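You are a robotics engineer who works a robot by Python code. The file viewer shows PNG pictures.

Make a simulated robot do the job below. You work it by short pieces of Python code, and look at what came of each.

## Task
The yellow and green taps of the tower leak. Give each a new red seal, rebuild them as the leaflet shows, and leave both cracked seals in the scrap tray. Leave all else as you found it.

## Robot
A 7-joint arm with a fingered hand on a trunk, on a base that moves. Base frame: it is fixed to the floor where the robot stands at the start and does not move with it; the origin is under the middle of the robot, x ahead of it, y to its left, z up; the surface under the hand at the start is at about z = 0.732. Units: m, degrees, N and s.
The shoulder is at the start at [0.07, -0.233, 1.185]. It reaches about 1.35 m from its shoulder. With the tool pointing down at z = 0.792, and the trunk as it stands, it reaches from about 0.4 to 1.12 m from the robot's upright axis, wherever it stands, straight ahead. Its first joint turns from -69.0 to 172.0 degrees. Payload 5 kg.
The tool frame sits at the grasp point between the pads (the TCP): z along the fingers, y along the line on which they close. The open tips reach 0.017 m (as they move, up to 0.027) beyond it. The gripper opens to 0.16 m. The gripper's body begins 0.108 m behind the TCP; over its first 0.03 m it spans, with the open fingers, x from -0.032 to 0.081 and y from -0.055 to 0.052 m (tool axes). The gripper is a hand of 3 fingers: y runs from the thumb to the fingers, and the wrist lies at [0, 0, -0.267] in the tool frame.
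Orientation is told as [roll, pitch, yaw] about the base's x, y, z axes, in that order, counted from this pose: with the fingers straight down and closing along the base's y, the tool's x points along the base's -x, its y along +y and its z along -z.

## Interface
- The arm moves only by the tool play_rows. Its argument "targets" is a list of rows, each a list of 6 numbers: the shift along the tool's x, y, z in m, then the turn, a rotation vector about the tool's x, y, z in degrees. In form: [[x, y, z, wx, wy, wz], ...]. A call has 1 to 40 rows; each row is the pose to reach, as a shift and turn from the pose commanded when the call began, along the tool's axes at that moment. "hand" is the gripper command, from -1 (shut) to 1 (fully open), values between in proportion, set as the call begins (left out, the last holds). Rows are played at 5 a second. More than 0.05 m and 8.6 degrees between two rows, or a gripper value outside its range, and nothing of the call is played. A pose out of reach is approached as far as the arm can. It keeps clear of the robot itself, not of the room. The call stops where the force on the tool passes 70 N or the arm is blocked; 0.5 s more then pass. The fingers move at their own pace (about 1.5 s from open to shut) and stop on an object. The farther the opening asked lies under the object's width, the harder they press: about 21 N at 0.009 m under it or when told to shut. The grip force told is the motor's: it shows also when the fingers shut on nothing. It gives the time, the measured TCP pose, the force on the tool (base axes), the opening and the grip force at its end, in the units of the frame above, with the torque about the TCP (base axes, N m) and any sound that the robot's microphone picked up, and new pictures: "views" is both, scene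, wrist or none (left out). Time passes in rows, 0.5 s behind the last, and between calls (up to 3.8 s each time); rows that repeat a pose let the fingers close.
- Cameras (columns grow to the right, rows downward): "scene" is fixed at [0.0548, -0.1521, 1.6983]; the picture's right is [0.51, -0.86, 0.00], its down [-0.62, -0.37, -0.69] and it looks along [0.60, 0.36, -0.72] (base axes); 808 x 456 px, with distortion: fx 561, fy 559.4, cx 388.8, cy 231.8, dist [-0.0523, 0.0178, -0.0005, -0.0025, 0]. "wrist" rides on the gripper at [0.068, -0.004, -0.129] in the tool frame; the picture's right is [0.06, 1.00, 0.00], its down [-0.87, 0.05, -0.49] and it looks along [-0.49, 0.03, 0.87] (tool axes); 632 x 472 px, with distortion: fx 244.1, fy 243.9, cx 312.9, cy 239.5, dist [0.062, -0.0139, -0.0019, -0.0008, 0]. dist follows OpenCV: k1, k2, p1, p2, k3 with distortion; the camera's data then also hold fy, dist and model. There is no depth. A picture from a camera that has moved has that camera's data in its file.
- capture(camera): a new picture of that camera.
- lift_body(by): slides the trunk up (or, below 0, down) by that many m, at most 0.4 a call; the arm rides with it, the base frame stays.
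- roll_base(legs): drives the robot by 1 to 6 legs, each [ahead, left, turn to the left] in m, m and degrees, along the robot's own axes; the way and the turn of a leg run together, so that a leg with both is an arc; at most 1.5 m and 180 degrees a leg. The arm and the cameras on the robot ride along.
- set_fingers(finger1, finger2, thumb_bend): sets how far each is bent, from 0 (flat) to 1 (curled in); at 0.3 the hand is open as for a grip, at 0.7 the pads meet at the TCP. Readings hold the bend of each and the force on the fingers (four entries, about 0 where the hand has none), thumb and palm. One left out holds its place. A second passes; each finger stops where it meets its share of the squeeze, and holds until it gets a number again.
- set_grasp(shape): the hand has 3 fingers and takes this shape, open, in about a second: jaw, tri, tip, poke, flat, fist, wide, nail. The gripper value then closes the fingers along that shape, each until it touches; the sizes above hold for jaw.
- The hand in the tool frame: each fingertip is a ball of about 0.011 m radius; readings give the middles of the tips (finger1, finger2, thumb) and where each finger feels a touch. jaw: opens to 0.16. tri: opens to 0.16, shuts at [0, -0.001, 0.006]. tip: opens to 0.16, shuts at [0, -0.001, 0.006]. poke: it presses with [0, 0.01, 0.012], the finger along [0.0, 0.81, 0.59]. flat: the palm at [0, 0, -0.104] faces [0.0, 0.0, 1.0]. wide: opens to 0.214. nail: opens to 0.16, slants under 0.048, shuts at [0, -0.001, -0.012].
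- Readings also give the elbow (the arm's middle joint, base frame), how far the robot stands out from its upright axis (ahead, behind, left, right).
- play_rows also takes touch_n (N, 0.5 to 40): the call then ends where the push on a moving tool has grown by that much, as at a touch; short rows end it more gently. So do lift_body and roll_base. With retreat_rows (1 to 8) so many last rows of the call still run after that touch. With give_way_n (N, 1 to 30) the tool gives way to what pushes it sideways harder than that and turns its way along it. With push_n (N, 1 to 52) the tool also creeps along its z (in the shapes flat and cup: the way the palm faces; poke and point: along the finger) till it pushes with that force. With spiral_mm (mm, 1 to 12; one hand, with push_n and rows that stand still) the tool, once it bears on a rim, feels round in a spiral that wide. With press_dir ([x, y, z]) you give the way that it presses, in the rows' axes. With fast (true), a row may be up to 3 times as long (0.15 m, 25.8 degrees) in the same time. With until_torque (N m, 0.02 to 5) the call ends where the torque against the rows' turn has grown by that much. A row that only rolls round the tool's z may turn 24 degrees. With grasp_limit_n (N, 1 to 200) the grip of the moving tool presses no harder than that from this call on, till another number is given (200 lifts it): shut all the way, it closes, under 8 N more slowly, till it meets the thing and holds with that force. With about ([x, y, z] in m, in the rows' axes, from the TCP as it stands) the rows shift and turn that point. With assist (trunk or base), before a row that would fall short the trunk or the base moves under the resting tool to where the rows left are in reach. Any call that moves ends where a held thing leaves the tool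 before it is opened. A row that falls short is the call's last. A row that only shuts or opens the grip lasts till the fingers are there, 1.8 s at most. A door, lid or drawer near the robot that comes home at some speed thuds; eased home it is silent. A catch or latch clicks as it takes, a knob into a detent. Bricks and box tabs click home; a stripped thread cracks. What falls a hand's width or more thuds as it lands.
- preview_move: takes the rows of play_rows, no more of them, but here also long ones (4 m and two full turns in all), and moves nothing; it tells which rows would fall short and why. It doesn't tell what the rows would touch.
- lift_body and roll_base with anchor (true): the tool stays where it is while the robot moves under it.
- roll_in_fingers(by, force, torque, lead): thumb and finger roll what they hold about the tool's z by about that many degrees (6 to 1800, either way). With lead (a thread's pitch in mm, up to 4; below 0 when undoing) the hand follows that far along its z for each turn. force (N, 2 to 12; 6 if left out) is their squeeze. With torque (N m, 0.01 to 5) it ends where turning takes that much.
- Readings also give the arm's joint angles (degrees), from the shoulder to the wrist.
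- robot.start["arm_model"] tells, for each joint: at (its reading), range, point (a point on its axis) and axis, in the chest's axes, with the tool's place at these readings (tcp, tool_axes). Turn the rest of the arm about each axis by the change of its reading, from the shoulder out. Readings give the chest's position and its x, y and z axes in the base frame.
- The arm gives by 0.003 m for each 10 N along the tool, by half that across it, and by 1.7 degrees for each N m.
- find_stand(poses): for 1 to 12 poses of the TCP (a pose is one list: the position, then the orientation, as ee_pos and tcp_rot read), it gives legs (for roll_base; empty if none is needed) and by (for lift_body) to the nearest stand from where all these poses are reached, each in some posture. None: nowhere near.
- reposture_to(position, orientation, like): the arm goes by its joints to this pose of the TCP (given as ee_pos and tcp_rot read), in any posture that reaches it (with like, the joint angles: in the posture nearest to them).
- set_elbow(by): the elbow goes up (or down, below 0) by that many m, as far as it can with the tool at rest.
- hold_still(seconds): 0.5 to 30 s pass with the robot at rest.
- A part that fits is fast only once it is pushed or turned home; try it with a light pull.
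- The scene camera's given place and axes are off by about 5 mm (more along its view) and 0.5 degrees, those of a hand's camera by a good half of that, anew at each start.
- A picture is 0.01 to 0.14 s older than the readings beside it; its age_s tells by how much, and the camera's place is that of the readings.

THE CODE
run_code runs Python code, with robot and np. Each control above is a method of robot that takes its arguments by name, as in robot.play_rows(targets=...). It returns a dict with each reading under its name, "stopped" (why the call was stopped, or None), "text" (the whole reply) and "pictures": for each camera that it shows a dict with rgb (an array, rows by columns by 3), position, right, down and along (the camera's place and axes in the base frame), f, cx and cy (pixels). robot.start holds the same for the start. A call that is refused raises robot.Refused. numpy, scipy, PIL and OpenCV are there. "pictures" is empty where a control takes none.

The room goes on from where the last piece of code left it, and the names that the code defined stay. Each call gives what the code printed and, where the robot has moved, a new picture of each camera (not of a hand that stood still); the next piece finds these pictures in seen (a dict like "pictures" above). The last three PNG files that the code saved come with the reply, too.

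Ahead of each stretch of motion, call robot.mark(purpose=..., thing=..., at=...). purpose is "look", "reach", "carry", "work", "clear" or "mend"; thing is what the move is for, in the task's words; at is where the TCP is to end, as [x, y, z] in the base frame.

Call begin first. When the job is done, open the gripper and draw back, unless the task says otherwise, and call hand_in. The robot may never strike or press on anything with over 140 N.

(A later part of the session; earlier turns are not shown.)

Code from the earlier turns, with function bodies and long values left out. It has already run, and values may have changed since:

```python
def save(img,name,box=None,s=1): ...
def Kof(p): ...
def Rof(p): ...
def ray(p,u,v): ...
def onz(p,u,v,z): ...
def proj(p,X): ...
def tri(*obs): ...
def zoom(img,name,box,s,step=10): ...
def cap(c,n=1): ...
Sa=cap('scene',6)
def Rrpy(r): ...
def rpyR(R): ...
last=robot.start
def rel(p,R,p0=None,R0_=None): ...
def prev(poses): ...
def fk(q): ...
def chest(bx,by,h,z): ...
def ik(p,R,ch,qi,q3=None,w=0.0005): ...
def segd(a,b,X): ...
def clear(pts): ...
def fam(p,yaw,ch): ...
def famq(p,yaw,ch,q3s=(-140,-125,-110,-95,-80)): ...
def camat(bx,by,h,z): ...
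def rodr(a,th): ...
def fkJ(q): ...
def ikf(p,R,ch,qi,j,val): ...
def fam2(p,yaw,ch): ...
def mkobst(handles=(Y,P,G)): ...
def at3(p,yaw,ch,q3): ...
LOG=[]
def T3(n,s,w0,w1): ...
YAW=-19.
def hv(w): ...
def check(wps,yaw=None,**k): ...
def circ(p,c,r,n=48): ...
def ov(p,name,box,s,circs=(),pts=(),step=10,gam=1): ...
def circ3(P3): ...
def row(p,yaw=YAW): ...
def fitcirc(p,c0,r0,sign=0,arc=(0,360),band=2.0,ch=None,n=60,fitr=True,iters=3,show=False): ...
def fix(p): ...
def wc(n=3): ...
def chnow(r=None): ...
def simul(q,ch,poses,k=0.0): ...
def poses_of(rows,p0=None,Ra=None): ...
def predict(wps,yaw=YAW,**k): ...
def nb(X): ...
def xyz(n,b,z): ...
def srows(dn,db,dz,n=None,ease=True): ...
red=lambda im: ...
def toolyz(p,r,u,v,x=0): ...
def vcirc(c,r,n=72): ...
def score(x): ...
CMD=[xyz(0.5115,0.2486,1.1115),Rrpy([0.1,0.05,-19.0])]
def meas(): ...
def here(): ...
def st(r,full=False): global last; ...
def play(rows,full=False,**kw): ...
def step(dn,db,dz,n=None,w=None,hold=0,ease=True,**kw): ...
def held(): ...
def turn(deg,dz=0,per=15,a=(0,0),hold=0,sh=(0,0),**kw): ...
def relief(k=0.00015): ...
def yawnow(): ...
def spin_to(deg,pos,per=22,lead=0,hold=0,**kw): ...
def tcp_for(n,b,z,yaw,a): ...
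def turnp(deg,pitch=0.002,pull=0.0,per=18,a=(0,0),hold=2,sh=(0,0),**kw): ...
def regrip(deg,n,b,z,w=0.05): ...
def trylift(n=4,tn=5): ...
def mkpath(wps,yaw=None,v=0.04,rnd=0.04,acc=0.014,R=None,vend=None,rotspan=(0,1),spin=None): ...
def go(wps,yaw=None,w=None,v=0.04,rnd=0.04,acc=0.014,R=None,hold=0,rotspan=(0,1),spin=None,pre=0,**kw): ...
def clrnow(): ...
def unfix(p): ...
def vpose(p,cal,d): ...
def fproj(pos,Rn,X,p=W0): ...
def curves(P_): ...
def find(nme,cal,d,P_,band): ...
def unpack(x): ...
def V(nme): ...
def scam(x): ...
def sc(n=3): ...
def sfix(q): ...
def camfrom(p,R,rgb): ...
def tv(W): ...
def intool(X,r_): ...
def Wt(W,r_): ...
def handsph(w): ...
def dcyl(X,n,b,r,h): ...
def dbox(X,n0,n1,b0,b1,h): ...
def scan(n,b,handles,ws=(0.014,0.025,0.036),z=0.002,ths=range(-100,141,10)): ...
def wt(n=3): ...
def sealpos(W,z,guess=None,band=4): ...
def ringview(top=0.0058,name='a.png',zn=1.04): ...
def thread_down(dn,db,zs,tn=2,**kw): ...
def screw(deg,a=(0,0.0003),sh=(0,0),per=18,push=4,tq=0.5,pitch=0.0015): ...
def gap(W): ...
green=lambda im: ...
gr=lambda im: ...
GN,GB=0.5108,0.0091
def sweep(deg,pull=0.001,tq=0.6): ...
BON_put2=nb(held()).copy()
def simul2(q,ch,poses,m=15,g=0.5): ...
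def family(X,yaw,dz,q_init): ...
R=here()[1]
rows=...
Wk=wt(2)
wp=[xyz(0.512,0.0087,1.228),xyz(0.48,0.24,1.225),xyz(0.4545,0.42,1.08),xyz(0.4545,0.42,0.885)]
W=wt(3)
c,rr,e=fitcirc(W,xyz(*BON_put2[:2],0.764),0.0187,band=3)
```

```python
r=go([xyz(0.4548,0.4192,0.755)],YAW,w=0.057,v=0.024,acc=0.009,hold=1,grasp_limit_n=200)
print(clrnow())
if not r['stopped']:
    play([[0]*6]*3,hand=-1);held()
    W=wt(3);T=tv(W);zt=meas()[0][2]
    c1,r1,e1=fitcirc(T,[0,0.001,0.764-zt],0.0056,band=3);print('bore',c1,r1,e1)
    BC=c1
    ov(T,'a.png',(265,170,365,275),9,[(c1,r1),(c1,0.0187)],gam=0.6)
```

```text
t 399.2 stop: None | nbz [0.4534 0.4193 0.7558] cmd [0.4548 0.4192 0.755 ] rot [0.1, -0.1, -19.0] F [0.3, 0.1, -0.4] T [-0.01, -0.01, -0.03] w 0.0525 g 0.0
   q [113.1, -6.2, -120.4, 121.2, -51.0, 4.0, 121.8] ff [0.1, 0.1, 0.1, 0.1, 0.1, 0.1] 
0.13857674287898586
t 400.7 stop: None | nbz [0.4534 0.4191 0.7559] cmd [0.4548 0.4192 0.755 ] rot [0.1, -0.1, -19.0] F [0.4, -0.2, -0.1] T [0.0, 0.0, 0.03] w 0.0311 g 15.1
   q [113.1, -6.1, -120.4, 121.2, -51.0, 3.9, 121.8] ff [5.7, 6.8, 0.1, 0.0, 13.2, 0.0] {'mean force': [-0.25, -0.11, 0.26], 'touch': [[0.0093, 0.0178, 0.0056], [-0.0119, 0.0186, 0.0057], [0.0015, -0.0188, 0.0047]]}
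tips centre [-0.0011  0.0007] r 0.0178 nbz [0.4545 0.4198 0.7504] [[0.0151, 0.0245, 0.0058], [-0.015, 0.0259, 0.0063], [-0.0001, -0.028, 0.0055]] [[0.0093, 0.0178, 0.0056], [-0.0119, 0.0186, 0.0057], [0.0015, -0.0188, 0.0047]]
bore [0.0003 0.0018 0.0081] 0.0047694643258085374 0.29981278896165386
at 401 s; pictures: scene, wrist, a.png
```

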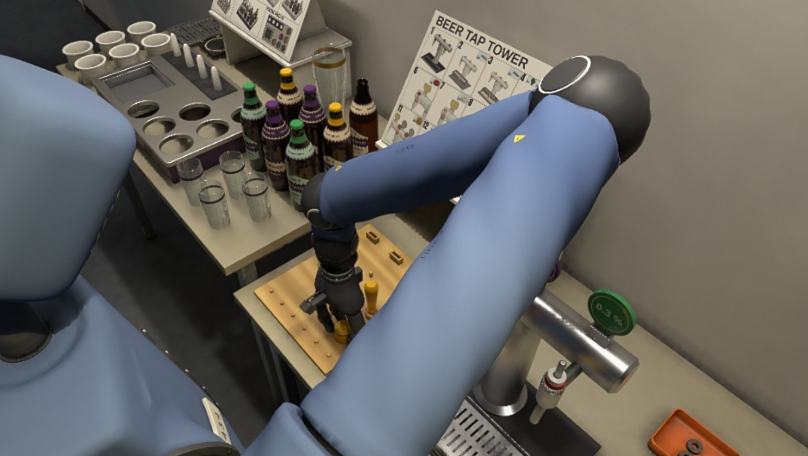

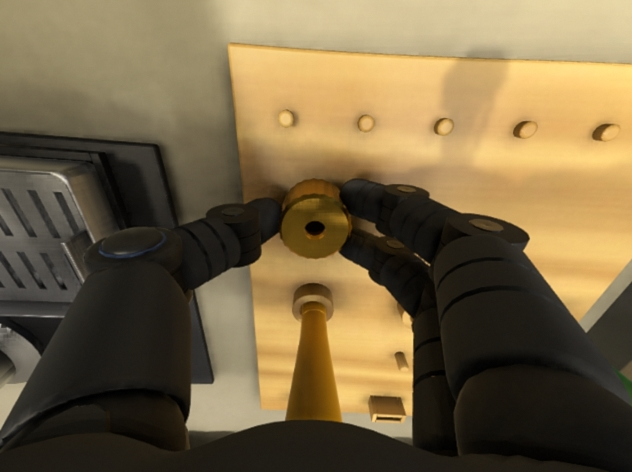

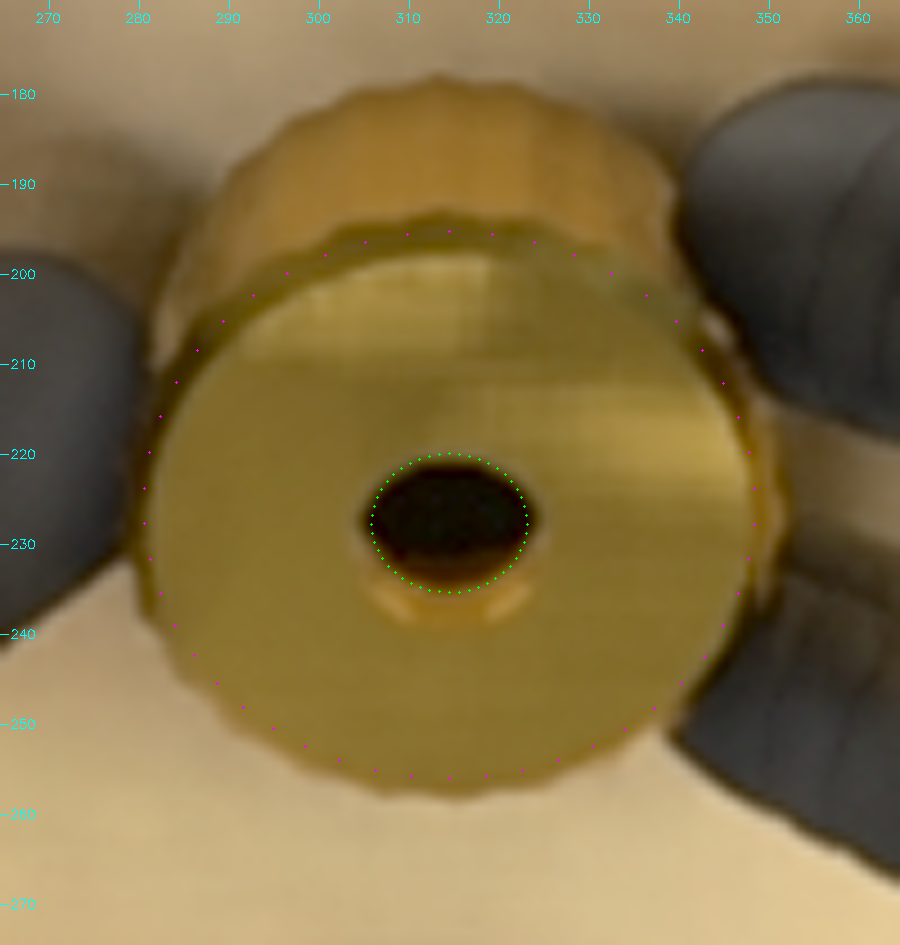

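```python
A_=(-0.0013,0.0014)
tg=tcp_for(GN,GB,1.121,-136,A_)
robot.mark(purpose='carry',thing='green tap bonnet',at=[float(x) for x in tcp_for(GN,GB,1.061,-136,A_)])
wp=[xyz(0.455,0.42,1.08),xyz(0.48,0.24,1.24),tg+[0,0,0.126],tg]
rows=mkpath(wp,-136,v=0.046,rnd=0.075,spin=-243,rotspan=(0.2,0.87))
for q in poses_of(rows): print(nb(q[0]),rpyR(q[1]).round())
o=simul2(last['joint angles'],chnow(),poses_of(rows));print(o[-1][0].round(),min(clear(x[1]) for x in o))
pv=robot.preview_move(targets=rows)['text'];print(pv)
if 'every row is in reach' in pv:
    r=play(rows+[rows[-1]],fast=True);held()
    W=wt(3);T=tv(W);zt=meas()[0][2]
    c1,r1,e1=fitcirc(T,[0.0013,0.0016,0.0081],0.0187,band=2,arc=(-80,80),fitr=False);print('top',c1,r1,e1)
    p,R=meas();st_=R.T@(xyz(GN,GB,1.088)-p);print('stem in tool',st_)
    ov(W,'a.png',(270,140,360,270),8,[(xyz(GN,GB,1.088),0.005),(xyz(GN,GB,1.058),0.012),(xyz(GN,GB,1.040),0.016),(p+R@[-0.0013,0.0016,-0.0081],0.0056)],gam=0.6)
```

```text
[0.4548 0.4192 0.7643] [  0.   0. -19.]
[0.4548 0.4193 0.787 ] [  0.   0. -19.]
[0.4548 0.4194 0.823 ] [  0.   0. -19.]
[0.4549 0.4195 0.8667] [  0.   0. -19.]
[0.4549 0.4196 0.9105] [  0.   0. -19.]
[0.4549 0.4197 0.9543] [ 0.  0. -9.]
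[0.4549 0.4198 0.9981] [0. 0. 9.]
[0.4555 0.4162 1.0416] [ 0.  0. 27.]
[0.4576 0.4015 1.0826] [ 0.  0. 45.]
[0.4611 0.3761 1.1179] [ 0.  0. 63.]
[0.4655 0.3441 1.1474] [ 0.  0. 81.]
[0.4701 0.3116 1.1764] [ 0.  0. 99.]
[0.4747 0.2783 1.2044] [  0.   0. 117.]
[0.4798 0.2406 1.226 ] [  0.   0. 135.]
[0.4854 0.1992 1.2386] [  0.   0. 153.]
[0.4911 0.156  1.2426] [  0.   0. 171.]
[0.4968 0.1126 1.2439] [   0.    0. -171.]
[0.5025 0.0693 1.2441] [   0.    0. -153.]
[0.5076 0.0299 1.2278] [   0.    0. -136.]
[0.51   0.0121 1.1889] [   0.    0. -136.]
[0.5102 0.0109 1.153 ] [   0.    0. -136.]
[0.5102 0.0109 1.1303] [   0.    0. -136.]
[0.5102 0.0109 1.121 ] [   0.    0. -136.]
[ 156.   42. -132.  131.  -66.   39. -163.] 0.1387031657417557
every row is in reach
fingertips at the last pose, as now bent (base frame): [[0.514, -0.16, 1.117], [0.493, -0.182, 1.117], [0.466, -0.132, 1.118]]
t 405.9 stop: None | nbz [0.5072 0.0127 1.1216] cmd [0.5102 0.0109 1.121 ] rot [-0.1, 0.0, -136.1] F [0.1, -0.3, -2.1] T [0.01, 0.01, -0.02] w 0.0304 g 21.2
   q [152.6, 43.2, -126.4, 131.6, -70.2, 38.8, -162.9] ff [9.7, 11.3, 0.0, 0.0, 19.2, 0.0] {'touch': [[0.0107, 0.0178, 0.0057], [-0.012, 0.0189, 0.0061], [0.001, -0.0178, 0.0043]]}
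tips centre [-0.0008  0.0014] r 0.0173 nbz [0.5081 0.0113 1.1161] [[0.0155, 0.0245, 0.0057], [-0.015, 0.0259, 0.0063], [0.0002, -0.0268, 0.0044]] [[0.0107, 0.0178, 0.0057], [-0.012, 0.0189, 0.0061], [0.001, -0.0178, 0.0043]]
top [0.0019 0.0009 0.0081] 0.0187 0.2564330180065157
stem in tool [-0.0016  0.0049  0.0336]
at 406 s; pictures: scene, wrist, a.png
```

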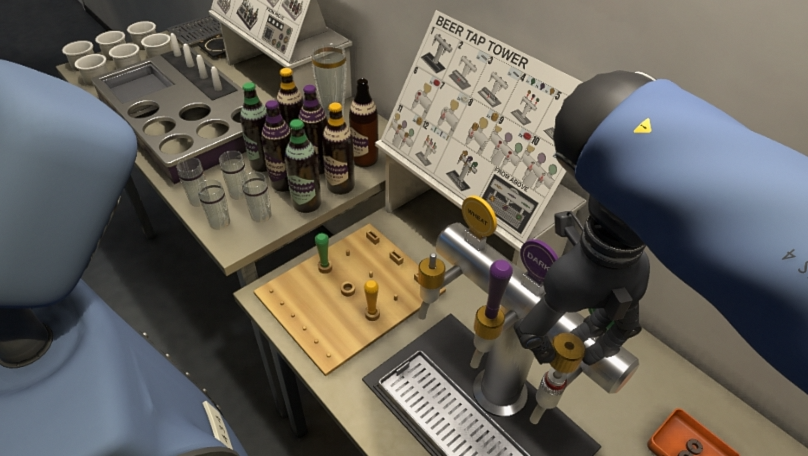

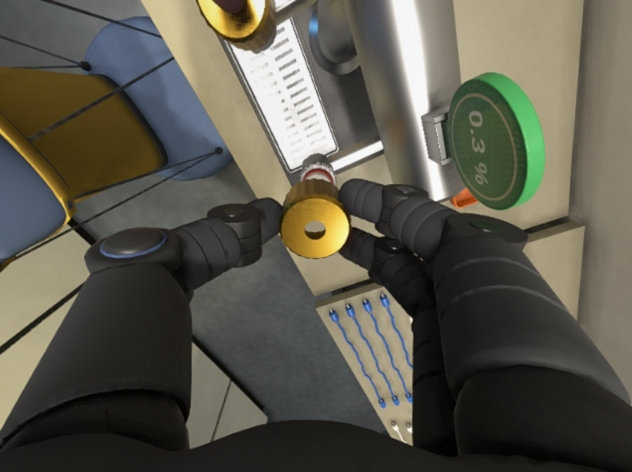

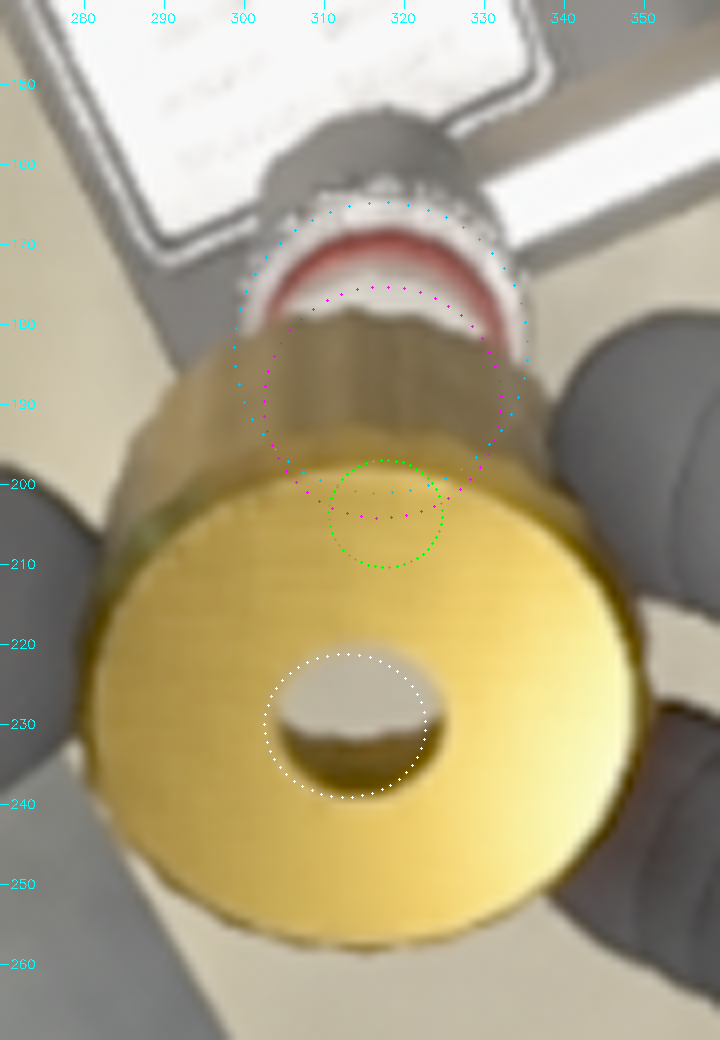

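```python
r=thread_down(0.0009,-0.0007,[0.003,0.008,0.013,0.018,0.023,0.028,0.032,0.034],tn=4)
W=wt(3);p,R=meas()
ov(W,'a.png',(280,170,350,265),10,[(xyz(GN,GB,1.088),0.005),(p+R@[-0.001,0.0025,-0.0081],0.0056)],gam=0.6)
print(R.T@(xyz(GN,GB,1.088)-p))
```

```text
t 408.0 stop: None | nbz [0.5094 0.0106 1.0898] cmd [0.5111 0.0102 1.087 ] rot [-0.1, 0.0, -136.1] F [0.0, 1.1, -2.3] T [0.0, 0.01, 0.03] w 0.0304 g 20.9
   q [149.7, 43.9, -126.9, 133.0, -69.1, 35.0, -161.8] ff [9.8, 11.2, 0.1, 0.0, 19.3, 0.0] {'touch': [[0.0108, 0.0181, 0.0064], [-0.0118, 0.0188, 0.0053], [0.0012, -0.0181, 0.0051]]}
[-0.0007  0.0019  0.0018]
at 408 s; pictures: scene, wrist, a.png
```

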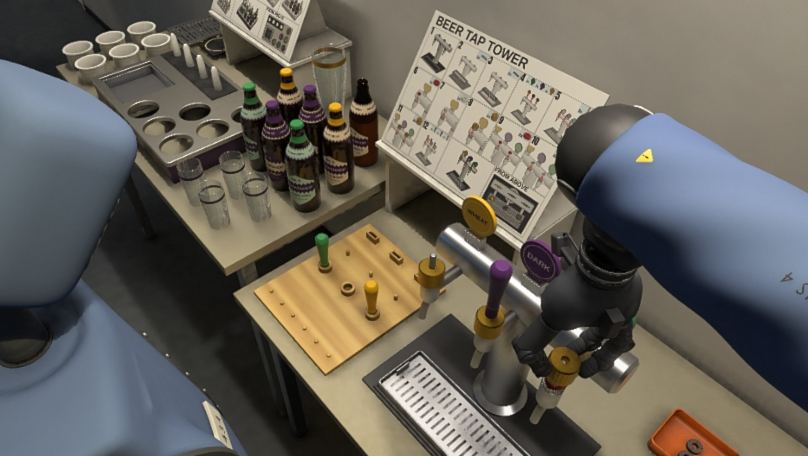

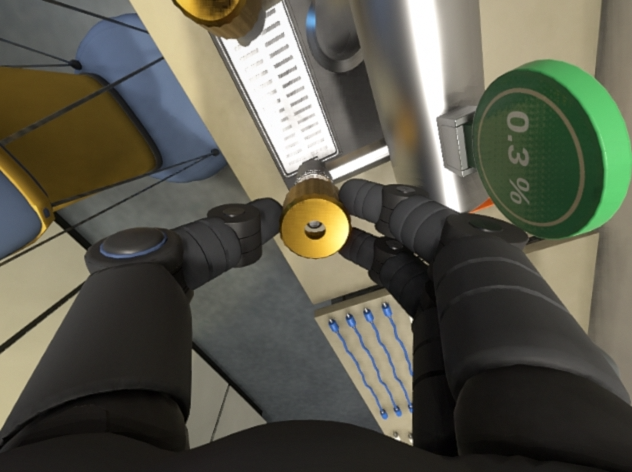

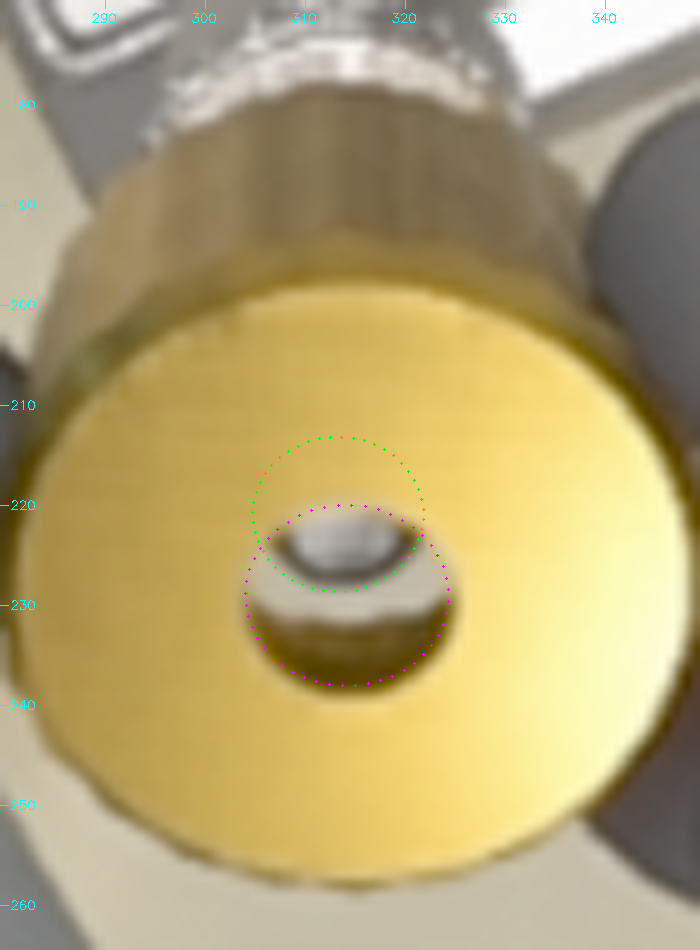

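```python
r=thread_down(-0.0006,0.0002,[0.002,0.004,0.007,0.010,0.013,0.016,0.019,0.021,0.023,0.025,0.027,0.029,0.031],tn=4)
held()
W=wt(3);p,R=meas()
ov(W,'a.png',(275,165,355,275),9,[(xyz(GN,GB,1.088),0.005),(p+R@[-0.001,0.0025,-0.0081],0.0056),(xyz(GN,GB,1.030),0.016)],gam=0.6)
print(R.T@(xyz(GN,GB,1.088)-p))
```

```text
t 411.4 stop: stopped in row 13: the force on the tool changed by as much as was asked; the commanded pose now lies on the row's line, as far along as the tool got | nbz [0.5087 0.0109 1.0593] cmd [0.5105 0.0104 1.0593] rot [0.0, -0.1, -136.2] F [1.3, -0.2, -0.8] T [-0.06, -0.05, 0.02] w 0.0303 g 21.1
   q [147.5, 43.9, -127.7, 134.4, -67.5, 31.7, -160.3] ff [10.9, 12.4, 0.1, 0.1, 19.6, 0.0] {'touch': [[0.0109, 0.0179, 0.0057], [-0.0122, 0.0192, 0.0063], [0.0011, -0.0173, 0.005]]}
tips centre [-0.0008  0.0014] r 0.0173 nbz [0.5096 0.0095 1.0538] [[0.0155, 0.0245, 0.0057], [-0.015, 0.0259, 0.0063], [0.0002, -0.0268, 0.0044]] [[0.0109, 0.0179, 0.0057], [-0.0122, 0.0192, 0.0063], [0.0011, -0.0173, 0.005]]
[-0.0007  0.0027 -0.0287]
at 411 s; pictures: scene, wrist, a.png
```

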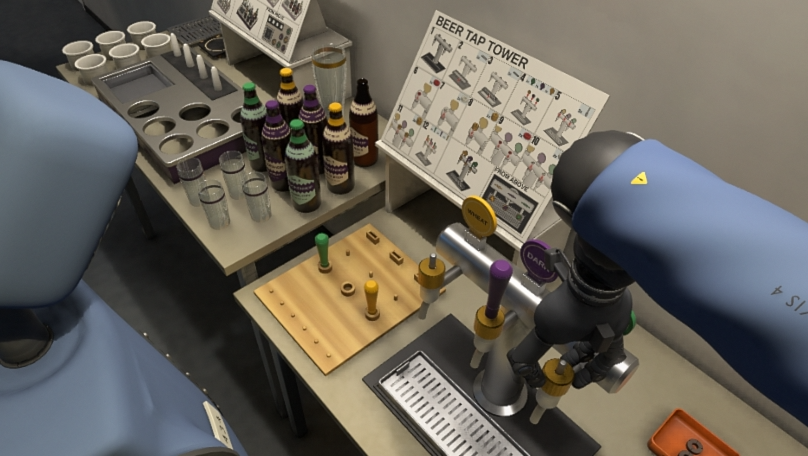

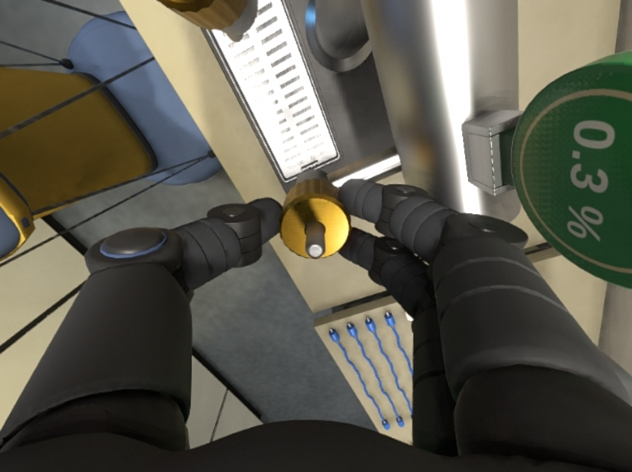

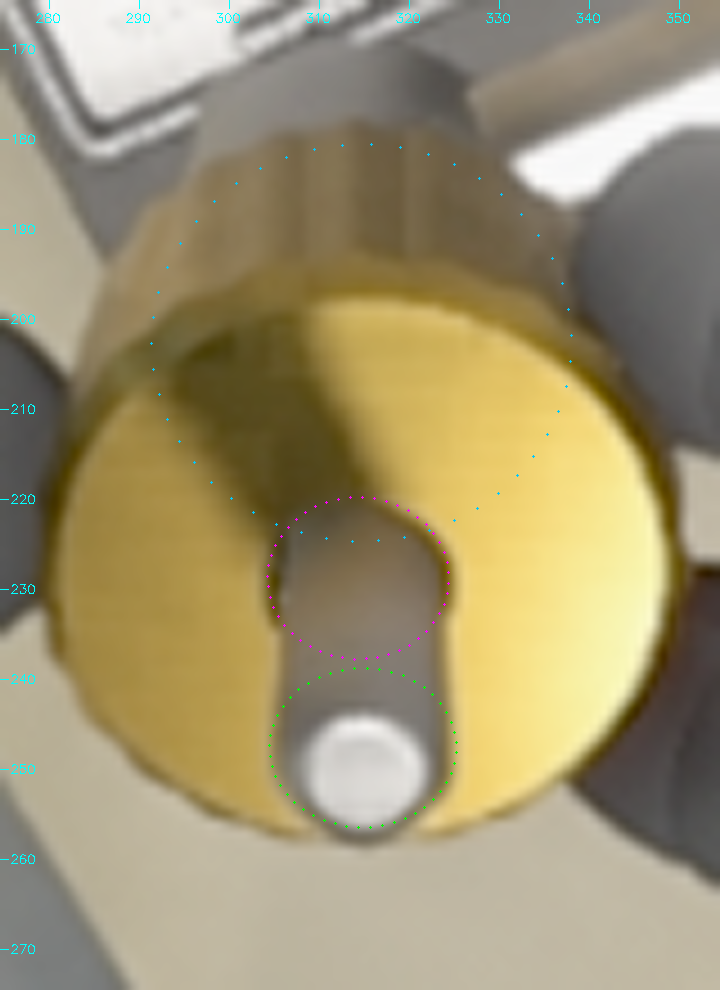

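```python
robot.mark(purpose='work',thing='green tap bonnet',at=[float(x) for x in xyz(GN,GB,1.053)])
r=screw(322,a=(-0.001,0.0013),tq=0.5);held();print(r.get('heard'))
```

```text
t 416.3 stop: None | nbz [0.508  0.0097 1.0582] cmd [0.5097 0.0097 1.0582] rot [-0.2, 0.1, -98.3] F [1.9, -1.2, 2.0] T [-0.03, -0.03, 0.03] w 0.0311 g 21.0
   q [131.7, 49.5, -106.6, 134.1, -83.2, 29.8, 161.0] ff [11.5, 11.8, 0.0, 0.0, 19.6, 0.0] {'touch': [[0.0112, 0.0183, 0.0065], [-0.0109, 0.0191, 0.0054], [0.0011, -0.0183, 0.0052]]}
tips centre [-0.0008  0.0014] r 0.0173 nbz [0.5096 0.0092 1.0527] [[0.0155, 0.0245, 0.0057], [-0.015, 0.0259, 0.0063], [0.0002, -0.0268, 0.0044]] [[0.0112, 0.0183, 0.0065], [-0.0109, 0.0191, 0.0054], [0.0011, -0.0183, 0.0052]]
None
at 416 s; pictures: scene, wrist
```

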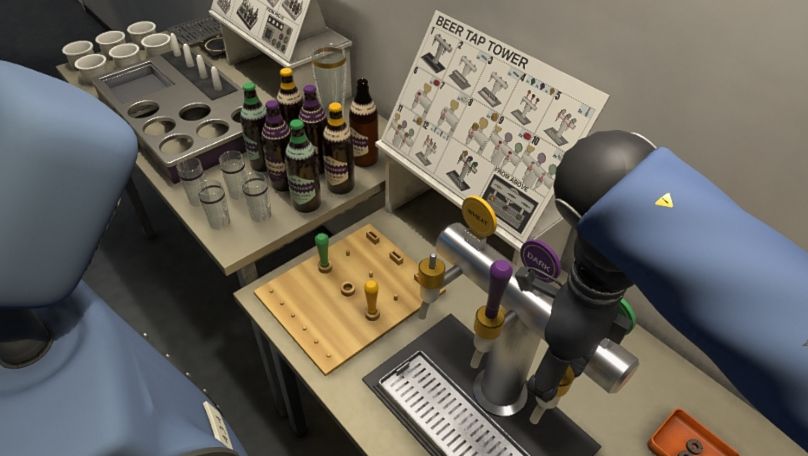

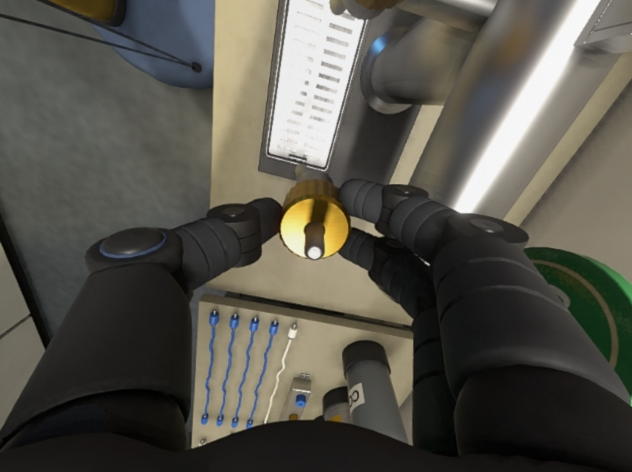

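```python
def screwon(deg,**kw):
    p,R=here();a=R.T@(xyz(GN,GB,p[2])-p)
    return screw(deg,a=(a[0],a[1]),**kw)
regrip(-322,GN,GB,1.0555)
r=screwon(322,tq=0.45);held();print(r.get('heard'))
if not r['stopped']:
    regrip(-322,GN,GB,1.0545)
    r=screwon(322,tq=0.35);held();print(r.get('heard'))
```

```text
t 420.3 stop: None | nbz [0.508  0.01   1.0546] cmd [0.5102 0.0094 1.0555] rot [-0.1, 0.0, -135.7] F [-0.6, -1.2, 0.3] T [0.03, -0.01, -0.01] w 0.0501 g 0.0
   q [139.0, 47.6, -116.8, 134.5, -75.9, 30.2, -160.9] ff [0.0, 0.0, 0.0, 0.0, 0.0, 0.1] 
t 422.0 stop: None | nbz [0.5078 0.01   1.0544] cmd [0.5102 0.0094 1.0555] rot [-0.1, 0.0, -136.1] F [-1.4, -0.1, -0.3] T [-0.04, 0.01, 0.01] w 0.0326 g 16.8
   q [139.0, 47.5, -116.8, 134.5, -75.9, 30.2, -160.6] ff [5.5, 7.4, 0.1, 0.0, 14.6, 0.0] {'mean force': [-0.48, 0.5, -0.15], 'touch': [[0.01, 0.0217, 0.006], [-0.0121, 0.0207, 0.0057], [0.0013, -0.018, 0.0049]]}
tips centre [-0.0006  0.0028] r 0.0181 nbz [0.51   0.0082 1.0489] [[0.0153, 0.0271, 0.0061], [-0.0153, 0.0278, 0.0055], [-0.0003, -0.0263, 0.0047]] [[0.01, 0.0217, 0.006], [-0.0121, 0.0207, 0.0057], [0.0013, -0.018, 0.0049]]
t 427.0 stop: None | nbz [0.5083 0.0094 1.052 ] cmd [0.5101 0.009  1.052 ] rot [0.2, 0.1, -98.1] F [-1.2, -3.7, 4.1] T [-0.06, -0.01, 0.07] w 0.0331 g 21.1
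   q [129.0, 50.1, -103.9, 134.5, -84.8, 28.7, 161.2] ff [9.4, 12.5, 0.0, 0.0, 20.7, 0.0] {'touch': [[0.0096, 0.0203, 0.0062], [-0.0122, 0.0204, 0.0067], [0.0005, -0.0178, 0.0048]]}
tips centre [-0.0002  0.0021] r 0.0174 nbz [0.5104 0.0096 1.0465] [[0.0154, 0.0258, 0.0072], [-0.0143, 0.0267, 0.0062], [-0.0003, -0.0263, 0.0047]] [[0.0096, 0.0203, 0.0062], [-0.0122, 0.0204, 0.0067], [0.0005, -0.0178, 0.0048]]
None
t 431.0 stop: None | nbz [0.5078 0.0101 1.0523] cmd [0.5102 0.0094 1.0545] rot [-0.1, 0.1, -136.1] F [-0.2, 0.2, 0.5] T [0.0, 0.01, -0.01] w 0.0495 g 0.0
   q [136.8, 48.3, -114.0, 134.5, -77.9, 29.9, -160.9] ff [0.0, 0.0, 0.1, 0.1, 0.0, 0.0] 
t 432.3 stop: None | nbz [0.5074 0.0101 1.0523] cmd [0.5102 0.0094 1.0545] rot [0.1, 0.1, -136.1] F [0.1, -0.2, -0.2] T [-0.02, -0.03, -0.03] w 0.0339 g 14.5
   q [136.9, 48.2, -113.9, 134.8, -78.0, 29.6, -160.5] ff [6.0, 6.3, 0.0, 0.0, 12.9, 0.0] {'mean force': [0.01, -0.06, 0.25], 'touch': [[0.0122, 0.0198, 0.006], [-0.0101, 0.0213, 0.0057], [-0.0022, -0.0184, 0.004]]}
tips centre [0.0002 0.0021] r 0.0185 nbz [0.5093 0.0093 1.0468] [[0.0147, 0.0277, 0.0059], [-0.0152, 0.0272, 0.0055], [0.0001, -0.0274, 0.0041]] [[0.0122, 0.0198, 0.006], [-0.0101, 0.0213, 0.0057], [-0.0022, -0.0184, 0.004]]
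t 437.3 stop: None | nbz [0.5083 0.0099 1.0515] cmd [0.5101 0.009  1.0515] rot [0.2, -0.2, -98.3] F [-0.7, -4.5, 3.5] T [0.0, 0.02, 0.02] w 0.0321 g 21.3
   q [129.1, 49.9, -104.0, 134.6, -84.9, 28.5, 161.3] ff [10.3, 11.2, 0.0, 0.0, 18.9, 0.0] {'touch': [[0.0119, 0.0194, 0.0053], [-0.0095, 0.0192, 0.006], [-0.0007, -0.0175, 0.005]]}
tips centre [0.0002 0.0017] r 0.0176 nbz [0.5099 0.0104 1.046 ] [[0.0152, 0.026, 0.0054], [-0.0155, 0.0256, 0.0062], [-0.0002, -0.0269, 0.0047]] [[0.0119, 0.0194, 0.0053], [-0.0095, 0.0192, 0.006], [-0.0007, -0.0175, 0.005]]
None
at 437 s; pictures: scene, wrist
```

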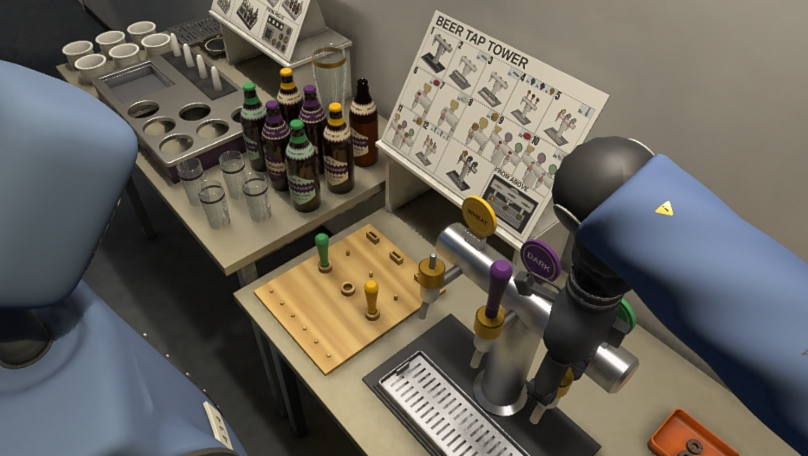

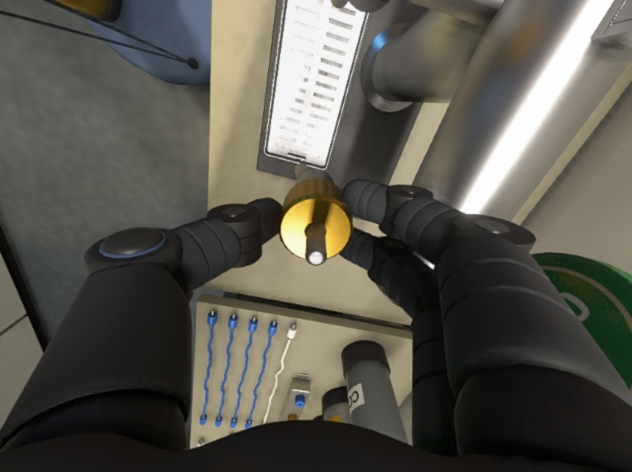

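```python
regrip(-240,GN,GB,1.053)
y0=yawnow()
r=screwon(220,per=11,tq=0.28);held();print(r.get('heard'),(y0-yawnow())%360)
```

```text
t 440.6 stop: None | nbz [0.5081 0.011  1.0538] cmd [0.511  0.0098 1.053 ] rot [0.2, 0.1, 142.0] F [0.1, 0.1, 1.0] T [0.0, -0.02, -0.01] w 0.0503 g 0.1
   q [136.2, 48.3, -113.2, 134.5, -78.5, 29.7, -78.7] ff [0.0, 0.0, 0.1, 0.0, 0.0, 0.0] 
t 442.1 stop: None | nbz [0.51   0.0115 1.0533] cmd [0.511  0.0098 1.053 ] rot [0.3, 0.2, 141.9] F [0.9, 1.1, -0.6] T [-0.01, 0.04, -0.01] w 0.0327 g 16.6
   q [136.2, 48.2, -113.1, 134.6, -78.5, 29.6, -78.5] ff [6.5, 5.5, 0.0, 0.0, 14.5, 0.1] {'mean force': [0.33, 0.42, 0.18], 'touch': [[0.0117, 0.0193, 0.0064], [-0.01, 0.0177, 0.0054], [0.0004, -0.0189, 0.0041]]}
tips centre [0.003  0.0005] r 0.0178 nbz [0.5126 0.0099 1.0478] [[0.0155, 0.0265, 0.0059], [-0.0148, 0.0232, 0.0061], [-0.0002, -0.0281, 0.0043]] [[0.0117, 0.0193, 0.0064], [-0.01, 0.0177, 0.0054], [0.0004, -0.0189, 0.0041]]
t 444.9 stop: stopped in row 11: the torque grew by the amount asked; the commanded pose is now the measured one | nbz [0.5135 0.0102 1.0513] cmd [0.5113 0.0087 1.0513] rot [-0.5, -0.3, 32.4] F [2.5, -1.9, 1.0] T [0.06, 0.05, 0.03] w 0.0327 g 21.0
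   q [130.7, 49.7, -106.2, 134.3, -83.2, 28.4, 30.5] ff [9.3, 9.9, 0.0, 0.0, 19.1, 0.0] {'touch': [[0.0114, 0.018, 0.0061], [-0.0106, 0.0166, 0.0054], [-0.0009, -0.0195, 0.0044]]}
tips centre [ 0.0016 -0.0003] r 0.0169 nbz [0.5128 0.0088 1.0458] [[0.0148, 0.0243, 0.0054], [-0.0148, 0.0223, 0.0062], [-0.0002, -0.0281, 0.0043]] [[0.0114, 0.018, 0.0061], [-0.0106, 0.0166, 0.0054], [-0.0009, -0.0195, 0.0044]]
None 109.44999999999999
at 445 s; pictures: scene, wrist
```

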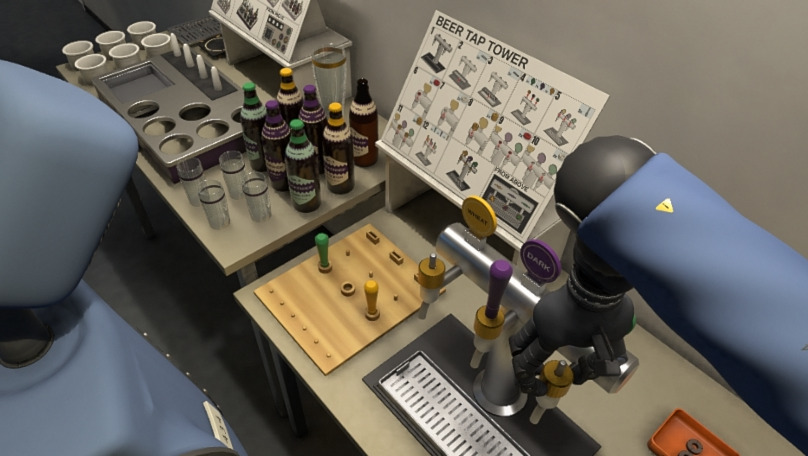

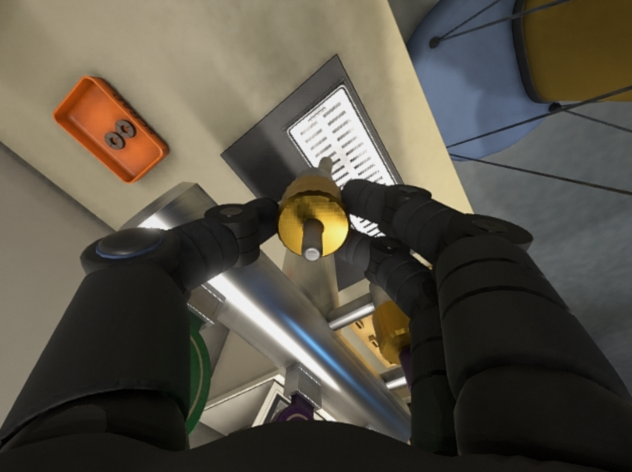

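```python
for i in range(84,88): print(LOG[i]['tcp_rot'],LOG[i]['torque'],LOG[i].get('mean force'))
p,R=meas();CMD[0],CMD[1]=p,R
y0=yawnow()
r=turnp(35,pitch=0.0015,per=7,a=(0.003,0.0005),hold=2,until_torque=0.75);held();print(r.get('heard'),(y0-yawnow())%360,r['torque'])
```

```text
[-0.2, 0.1, 142.6] [-0.07, -0.01, 0.0] None
[-0.1, 0.2, 131.0] [-0.05, 0.0, 0.37] None
[-0.1, 0.1, 119.4] [-0.05, 0.01, 0.5] None
[0.0, 0.4, 107.3] [-0.04, 0.0, 0.6] None
t 448.1 stop: None | nbz [0.5111 0.0075 1.0516] cmd [0.5143 0.0086 1.0512] rot [-0.2, -0.6, -2.0] F [1.3, -1.9, 1.2] T [0.09, -0.02, 0.53] w 0.0324 g 21.0
   q [142.1, 46.6, -121.2, 134.6, -72.8, 29.7, 65.3] ff [13.1, 9.5, 0.0, 0.0, 20.8, 0.0] {'mean force': [1.07, -1.88, 1.1], 'touch': [[0.0104, 0.018, 0.0061], [-0.0117, 0.0173, 0.006], [0.0004, -0.0188, 0.0037]]}
tips centre [0.0002 0.0001] r 0.0172 nbz [0.511  0.0076 1.0461] [[0.0148, 0.0243, 0.0054], [-0.0148, 0.0241, 0.0064], [-0.0002, -0.0281, 0.0043]] [[0.0104, 0.018, 0.0061], [-0.0117, 0.0173, 0.006], [0.0004, -0.0188, 0.0037]]
None 35.000205264071525 [0.09, -0.02, 0.53]
at 448 s; pictures: scene, wrist
```

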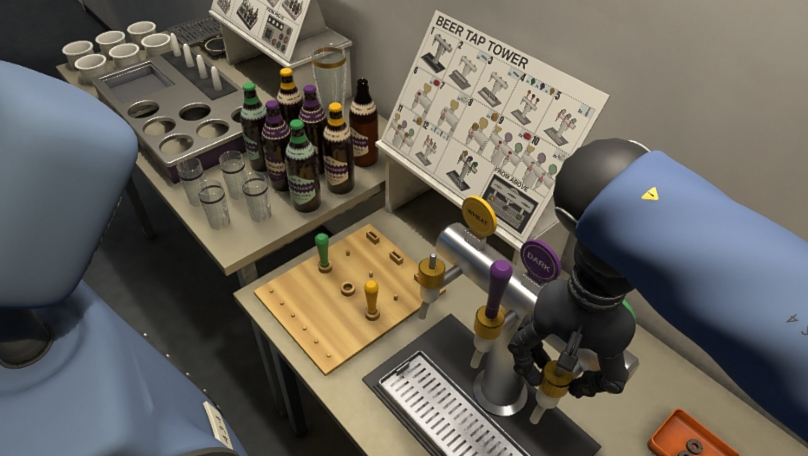

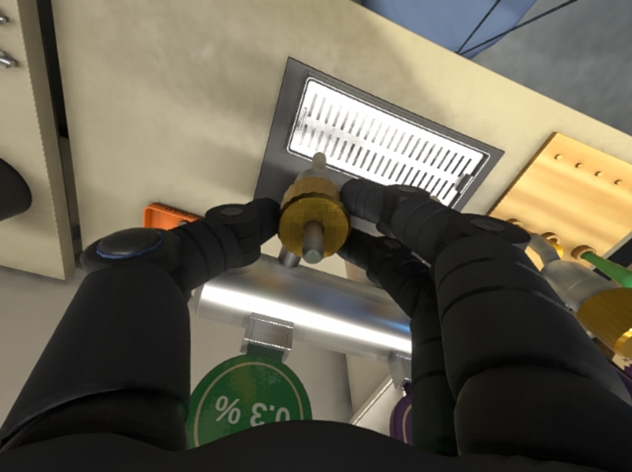

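```python
r=turnp(9,pitch=0.0015,per=4.5,a=(0.001,0.0005),sh=(-0.001,0),hold=2,until_torque=0.3);held();print(r.get('heard'),r['torque'])
```

```text
t 449.1 stop: None | nbz [0.5106 0.0073 1.0517] cmd [0.5133 0.0084 1.0511] rot [0.0, -0.6, -10.8] F [1.0, -2.5, 1.1] T [0.04, -0.02, 0.62] w 0.0323 g 21.5
   q [142.3, 46.7, -121.4, 134.8, -72.6, 29.6, 74.2] ff [13.4, 10.4, 0.0, 0.0, 21.9, 0.0] {'mean force': [1.47, -1.63, 1.24], 'touch': [[0.0115, 0.0183, 0.0057], [-0.0129, 0.0172, 0.0064], [0.001, -0.0185, 0.0043]]}
tips centre [-0.0012  0.0005] r 0.0176 nbz [0.5118 0.008  1.0462] [[0.0148, 0.0243, 0.0054], [-0.0148, 0.0257, 0.0061], [-0.0002, -0.0281, 0.0043]] [[0.0115, 0.0183, 0.0057], [-0.0129, 0.0172, 0.0064], [0.001, -0.0185, 0.0043]]
None [0.04, -0.02, 0.62]
at 449 s; pictures: scene, wrist
```

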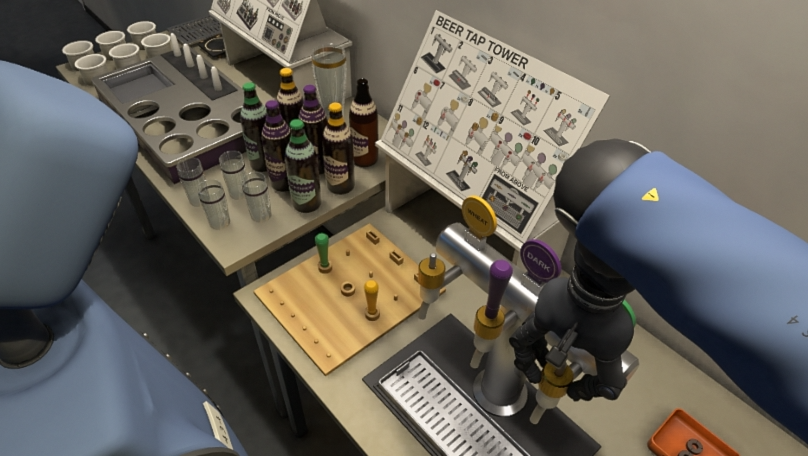

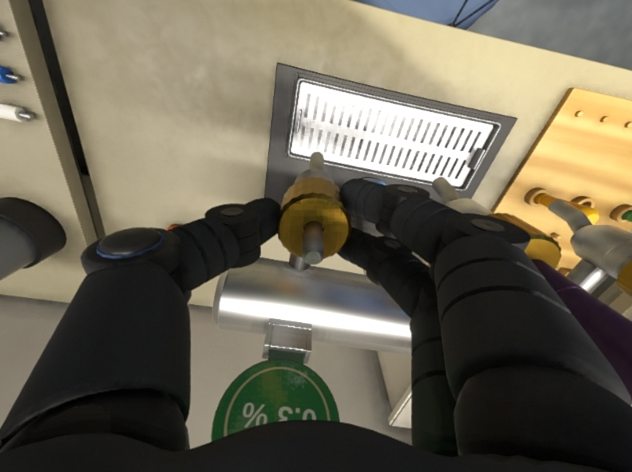

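```python
robot.mark(purpose='clear',thing='green tap bonnet',at=[float(x) for x in xyz(GN,GB,1.12)])
play([[0]*6]*2,hand=hv(0.054))
save(Sa['rgb'] if isinstance(Sa,dict) else Sa,'a.png',(370,0,620,250),4)
S=sc(6);save(S['rgb'],'b.png',(370,0,620,250),4)
```

```text
t 450.4 stop: None | nbz [0.5102 0.0084 1.0498] cmd [0.5133 0.0084 1.0511] rot [-0.2, -0.6, -12.0] F [0.0, 0.1, 0.0] T [0.04, 0.0, 0.05] w 0.0541 g 0.1
   q [142.2, 46.6, -121.3, 134.8, -72.6, 29.5, 75.3] ff [0.0, 0.1, 0.0, 0.1, 0.1, 0.0] {'mean force': [0.19, -0.36, 0.56]}
at 450 s; pictures: scene, wrist, a.png, b.png
```

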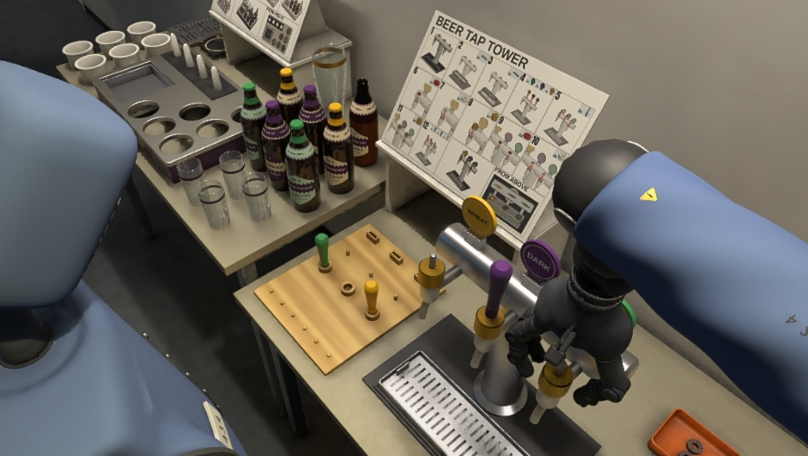

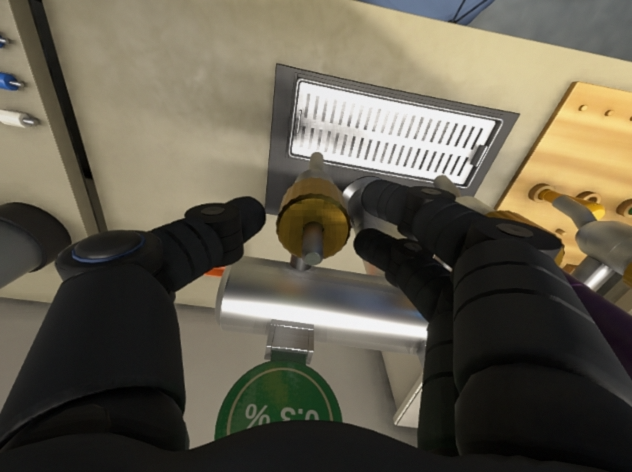

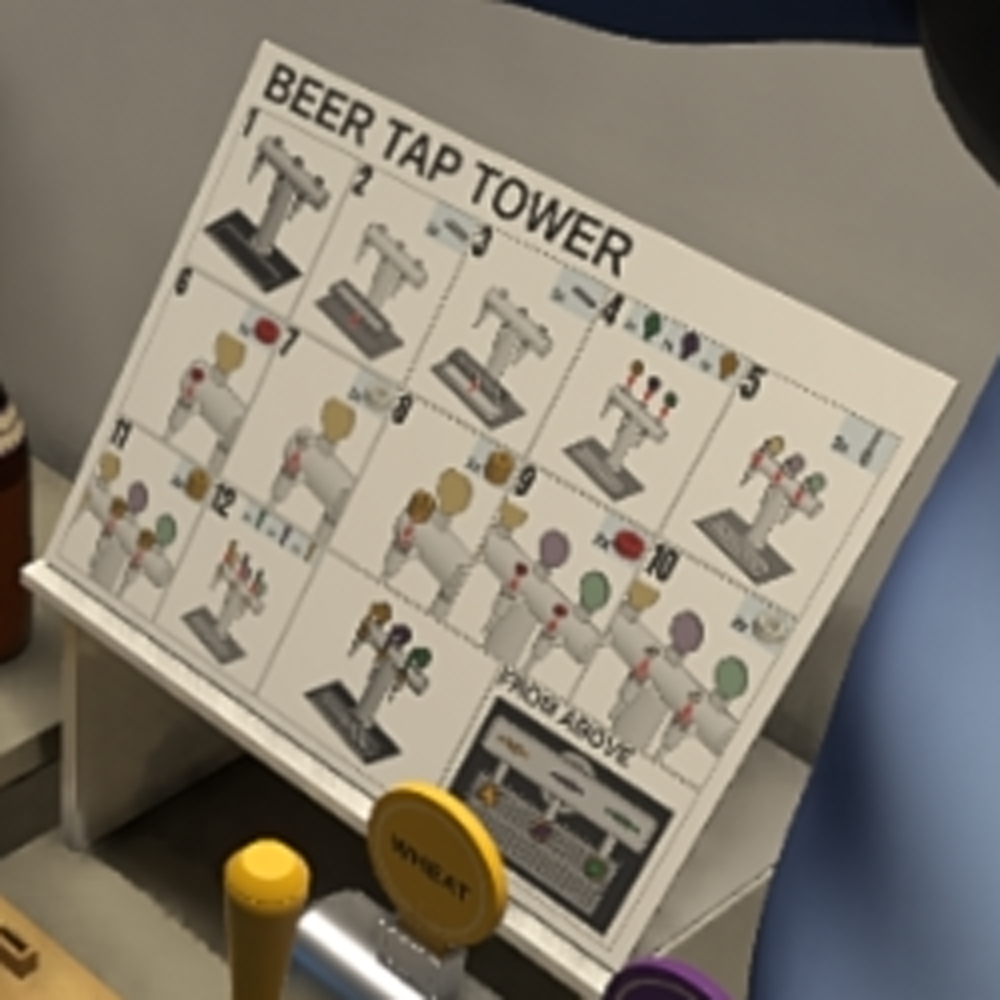

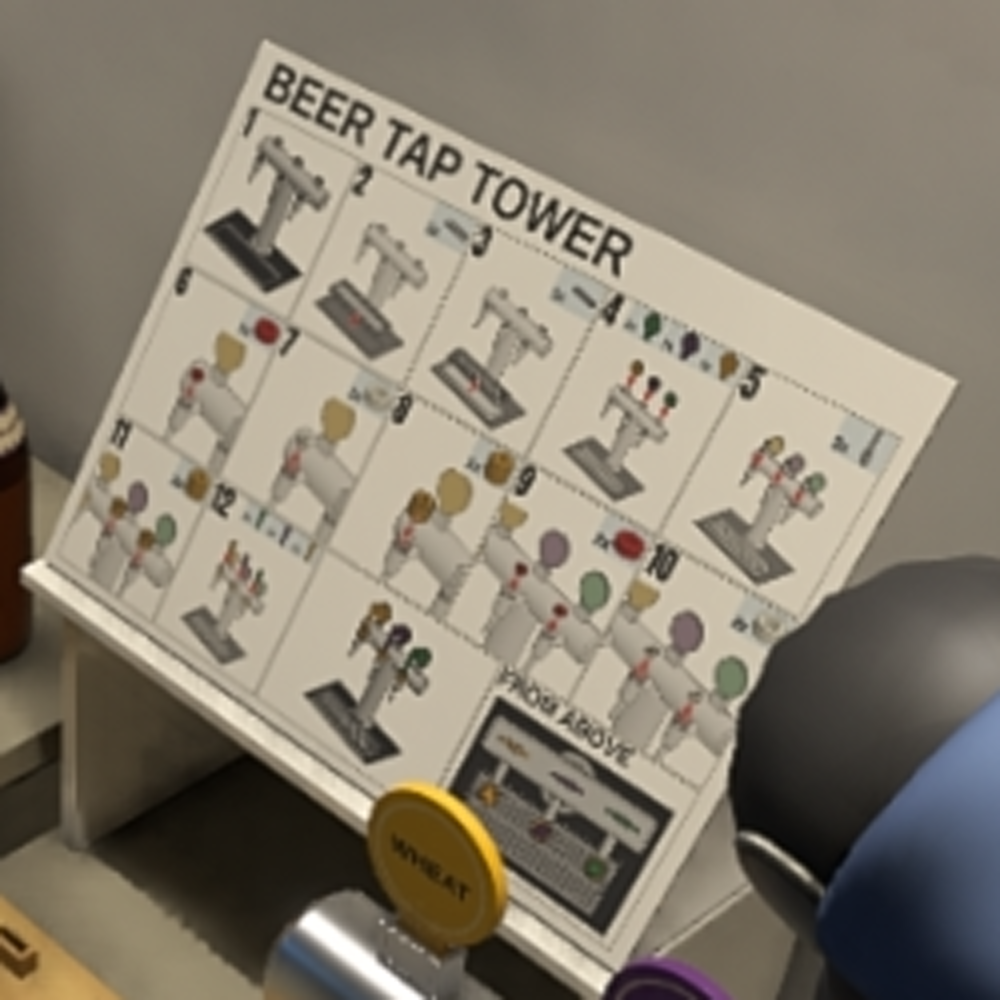

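```python
robot.mark(purpose='reach',thing='yellow tap handle',at=[float(x) for x in xyz(0.5312,0.4225,0.8135)])
wp=[xyz(0.512,0.0084,1.23),xyz(0.52,0.25,1.228),xyz(0.5315,0.423,1.10),xyz(0.5315,0.423,0.8135)]
rows=mkpath(wp,YAW,v=0.048,rnd=0.075,acc=0.012,rotspan=(0.15,0.6))
o=simul2(last['joint angles'],chnow(),poses_of(rows));mc=min(clear(x[1]) for x in o);print(o[-1][0].round(),mc)
if mc>0.1:
    r=play(rows+[rows[-1]]);print(clrnow())
    W=wt(3);zt=meas()[0][2]
    ov(W,'a.png',(260,160,370,290),8,[(xyz(0.5312,0.4235,0.8235),0.0153),(xyz(0.5312,0.4235,0.8375),0.009),(xyz(0.5318,0.424,0.746),0.016)],gam=0.7)
```

```text
[ 118.   -3. -121.  114.  -50.   14.  114.] 0.1385751570674722
t 455.2 stop: None | nbz [0.5304 0.4225 0.8155] cmd [0.5315 0.423  0.8135] rot [-0.1, 0.2, -19.0] F [0.8, 0.3, 0.5] T [0.0, -0.04, 0.0] w 0.0541 g 0.0
   q [114.9, -1.3, -116.7, 114.7, -55.6, 12.0, 113.1] ff [0.1, 0.0, 0.0, 0.0, 0.0, 0.0] 
0.13544355166126884
at 455 s; pictures: scene, wrist, a.png
```

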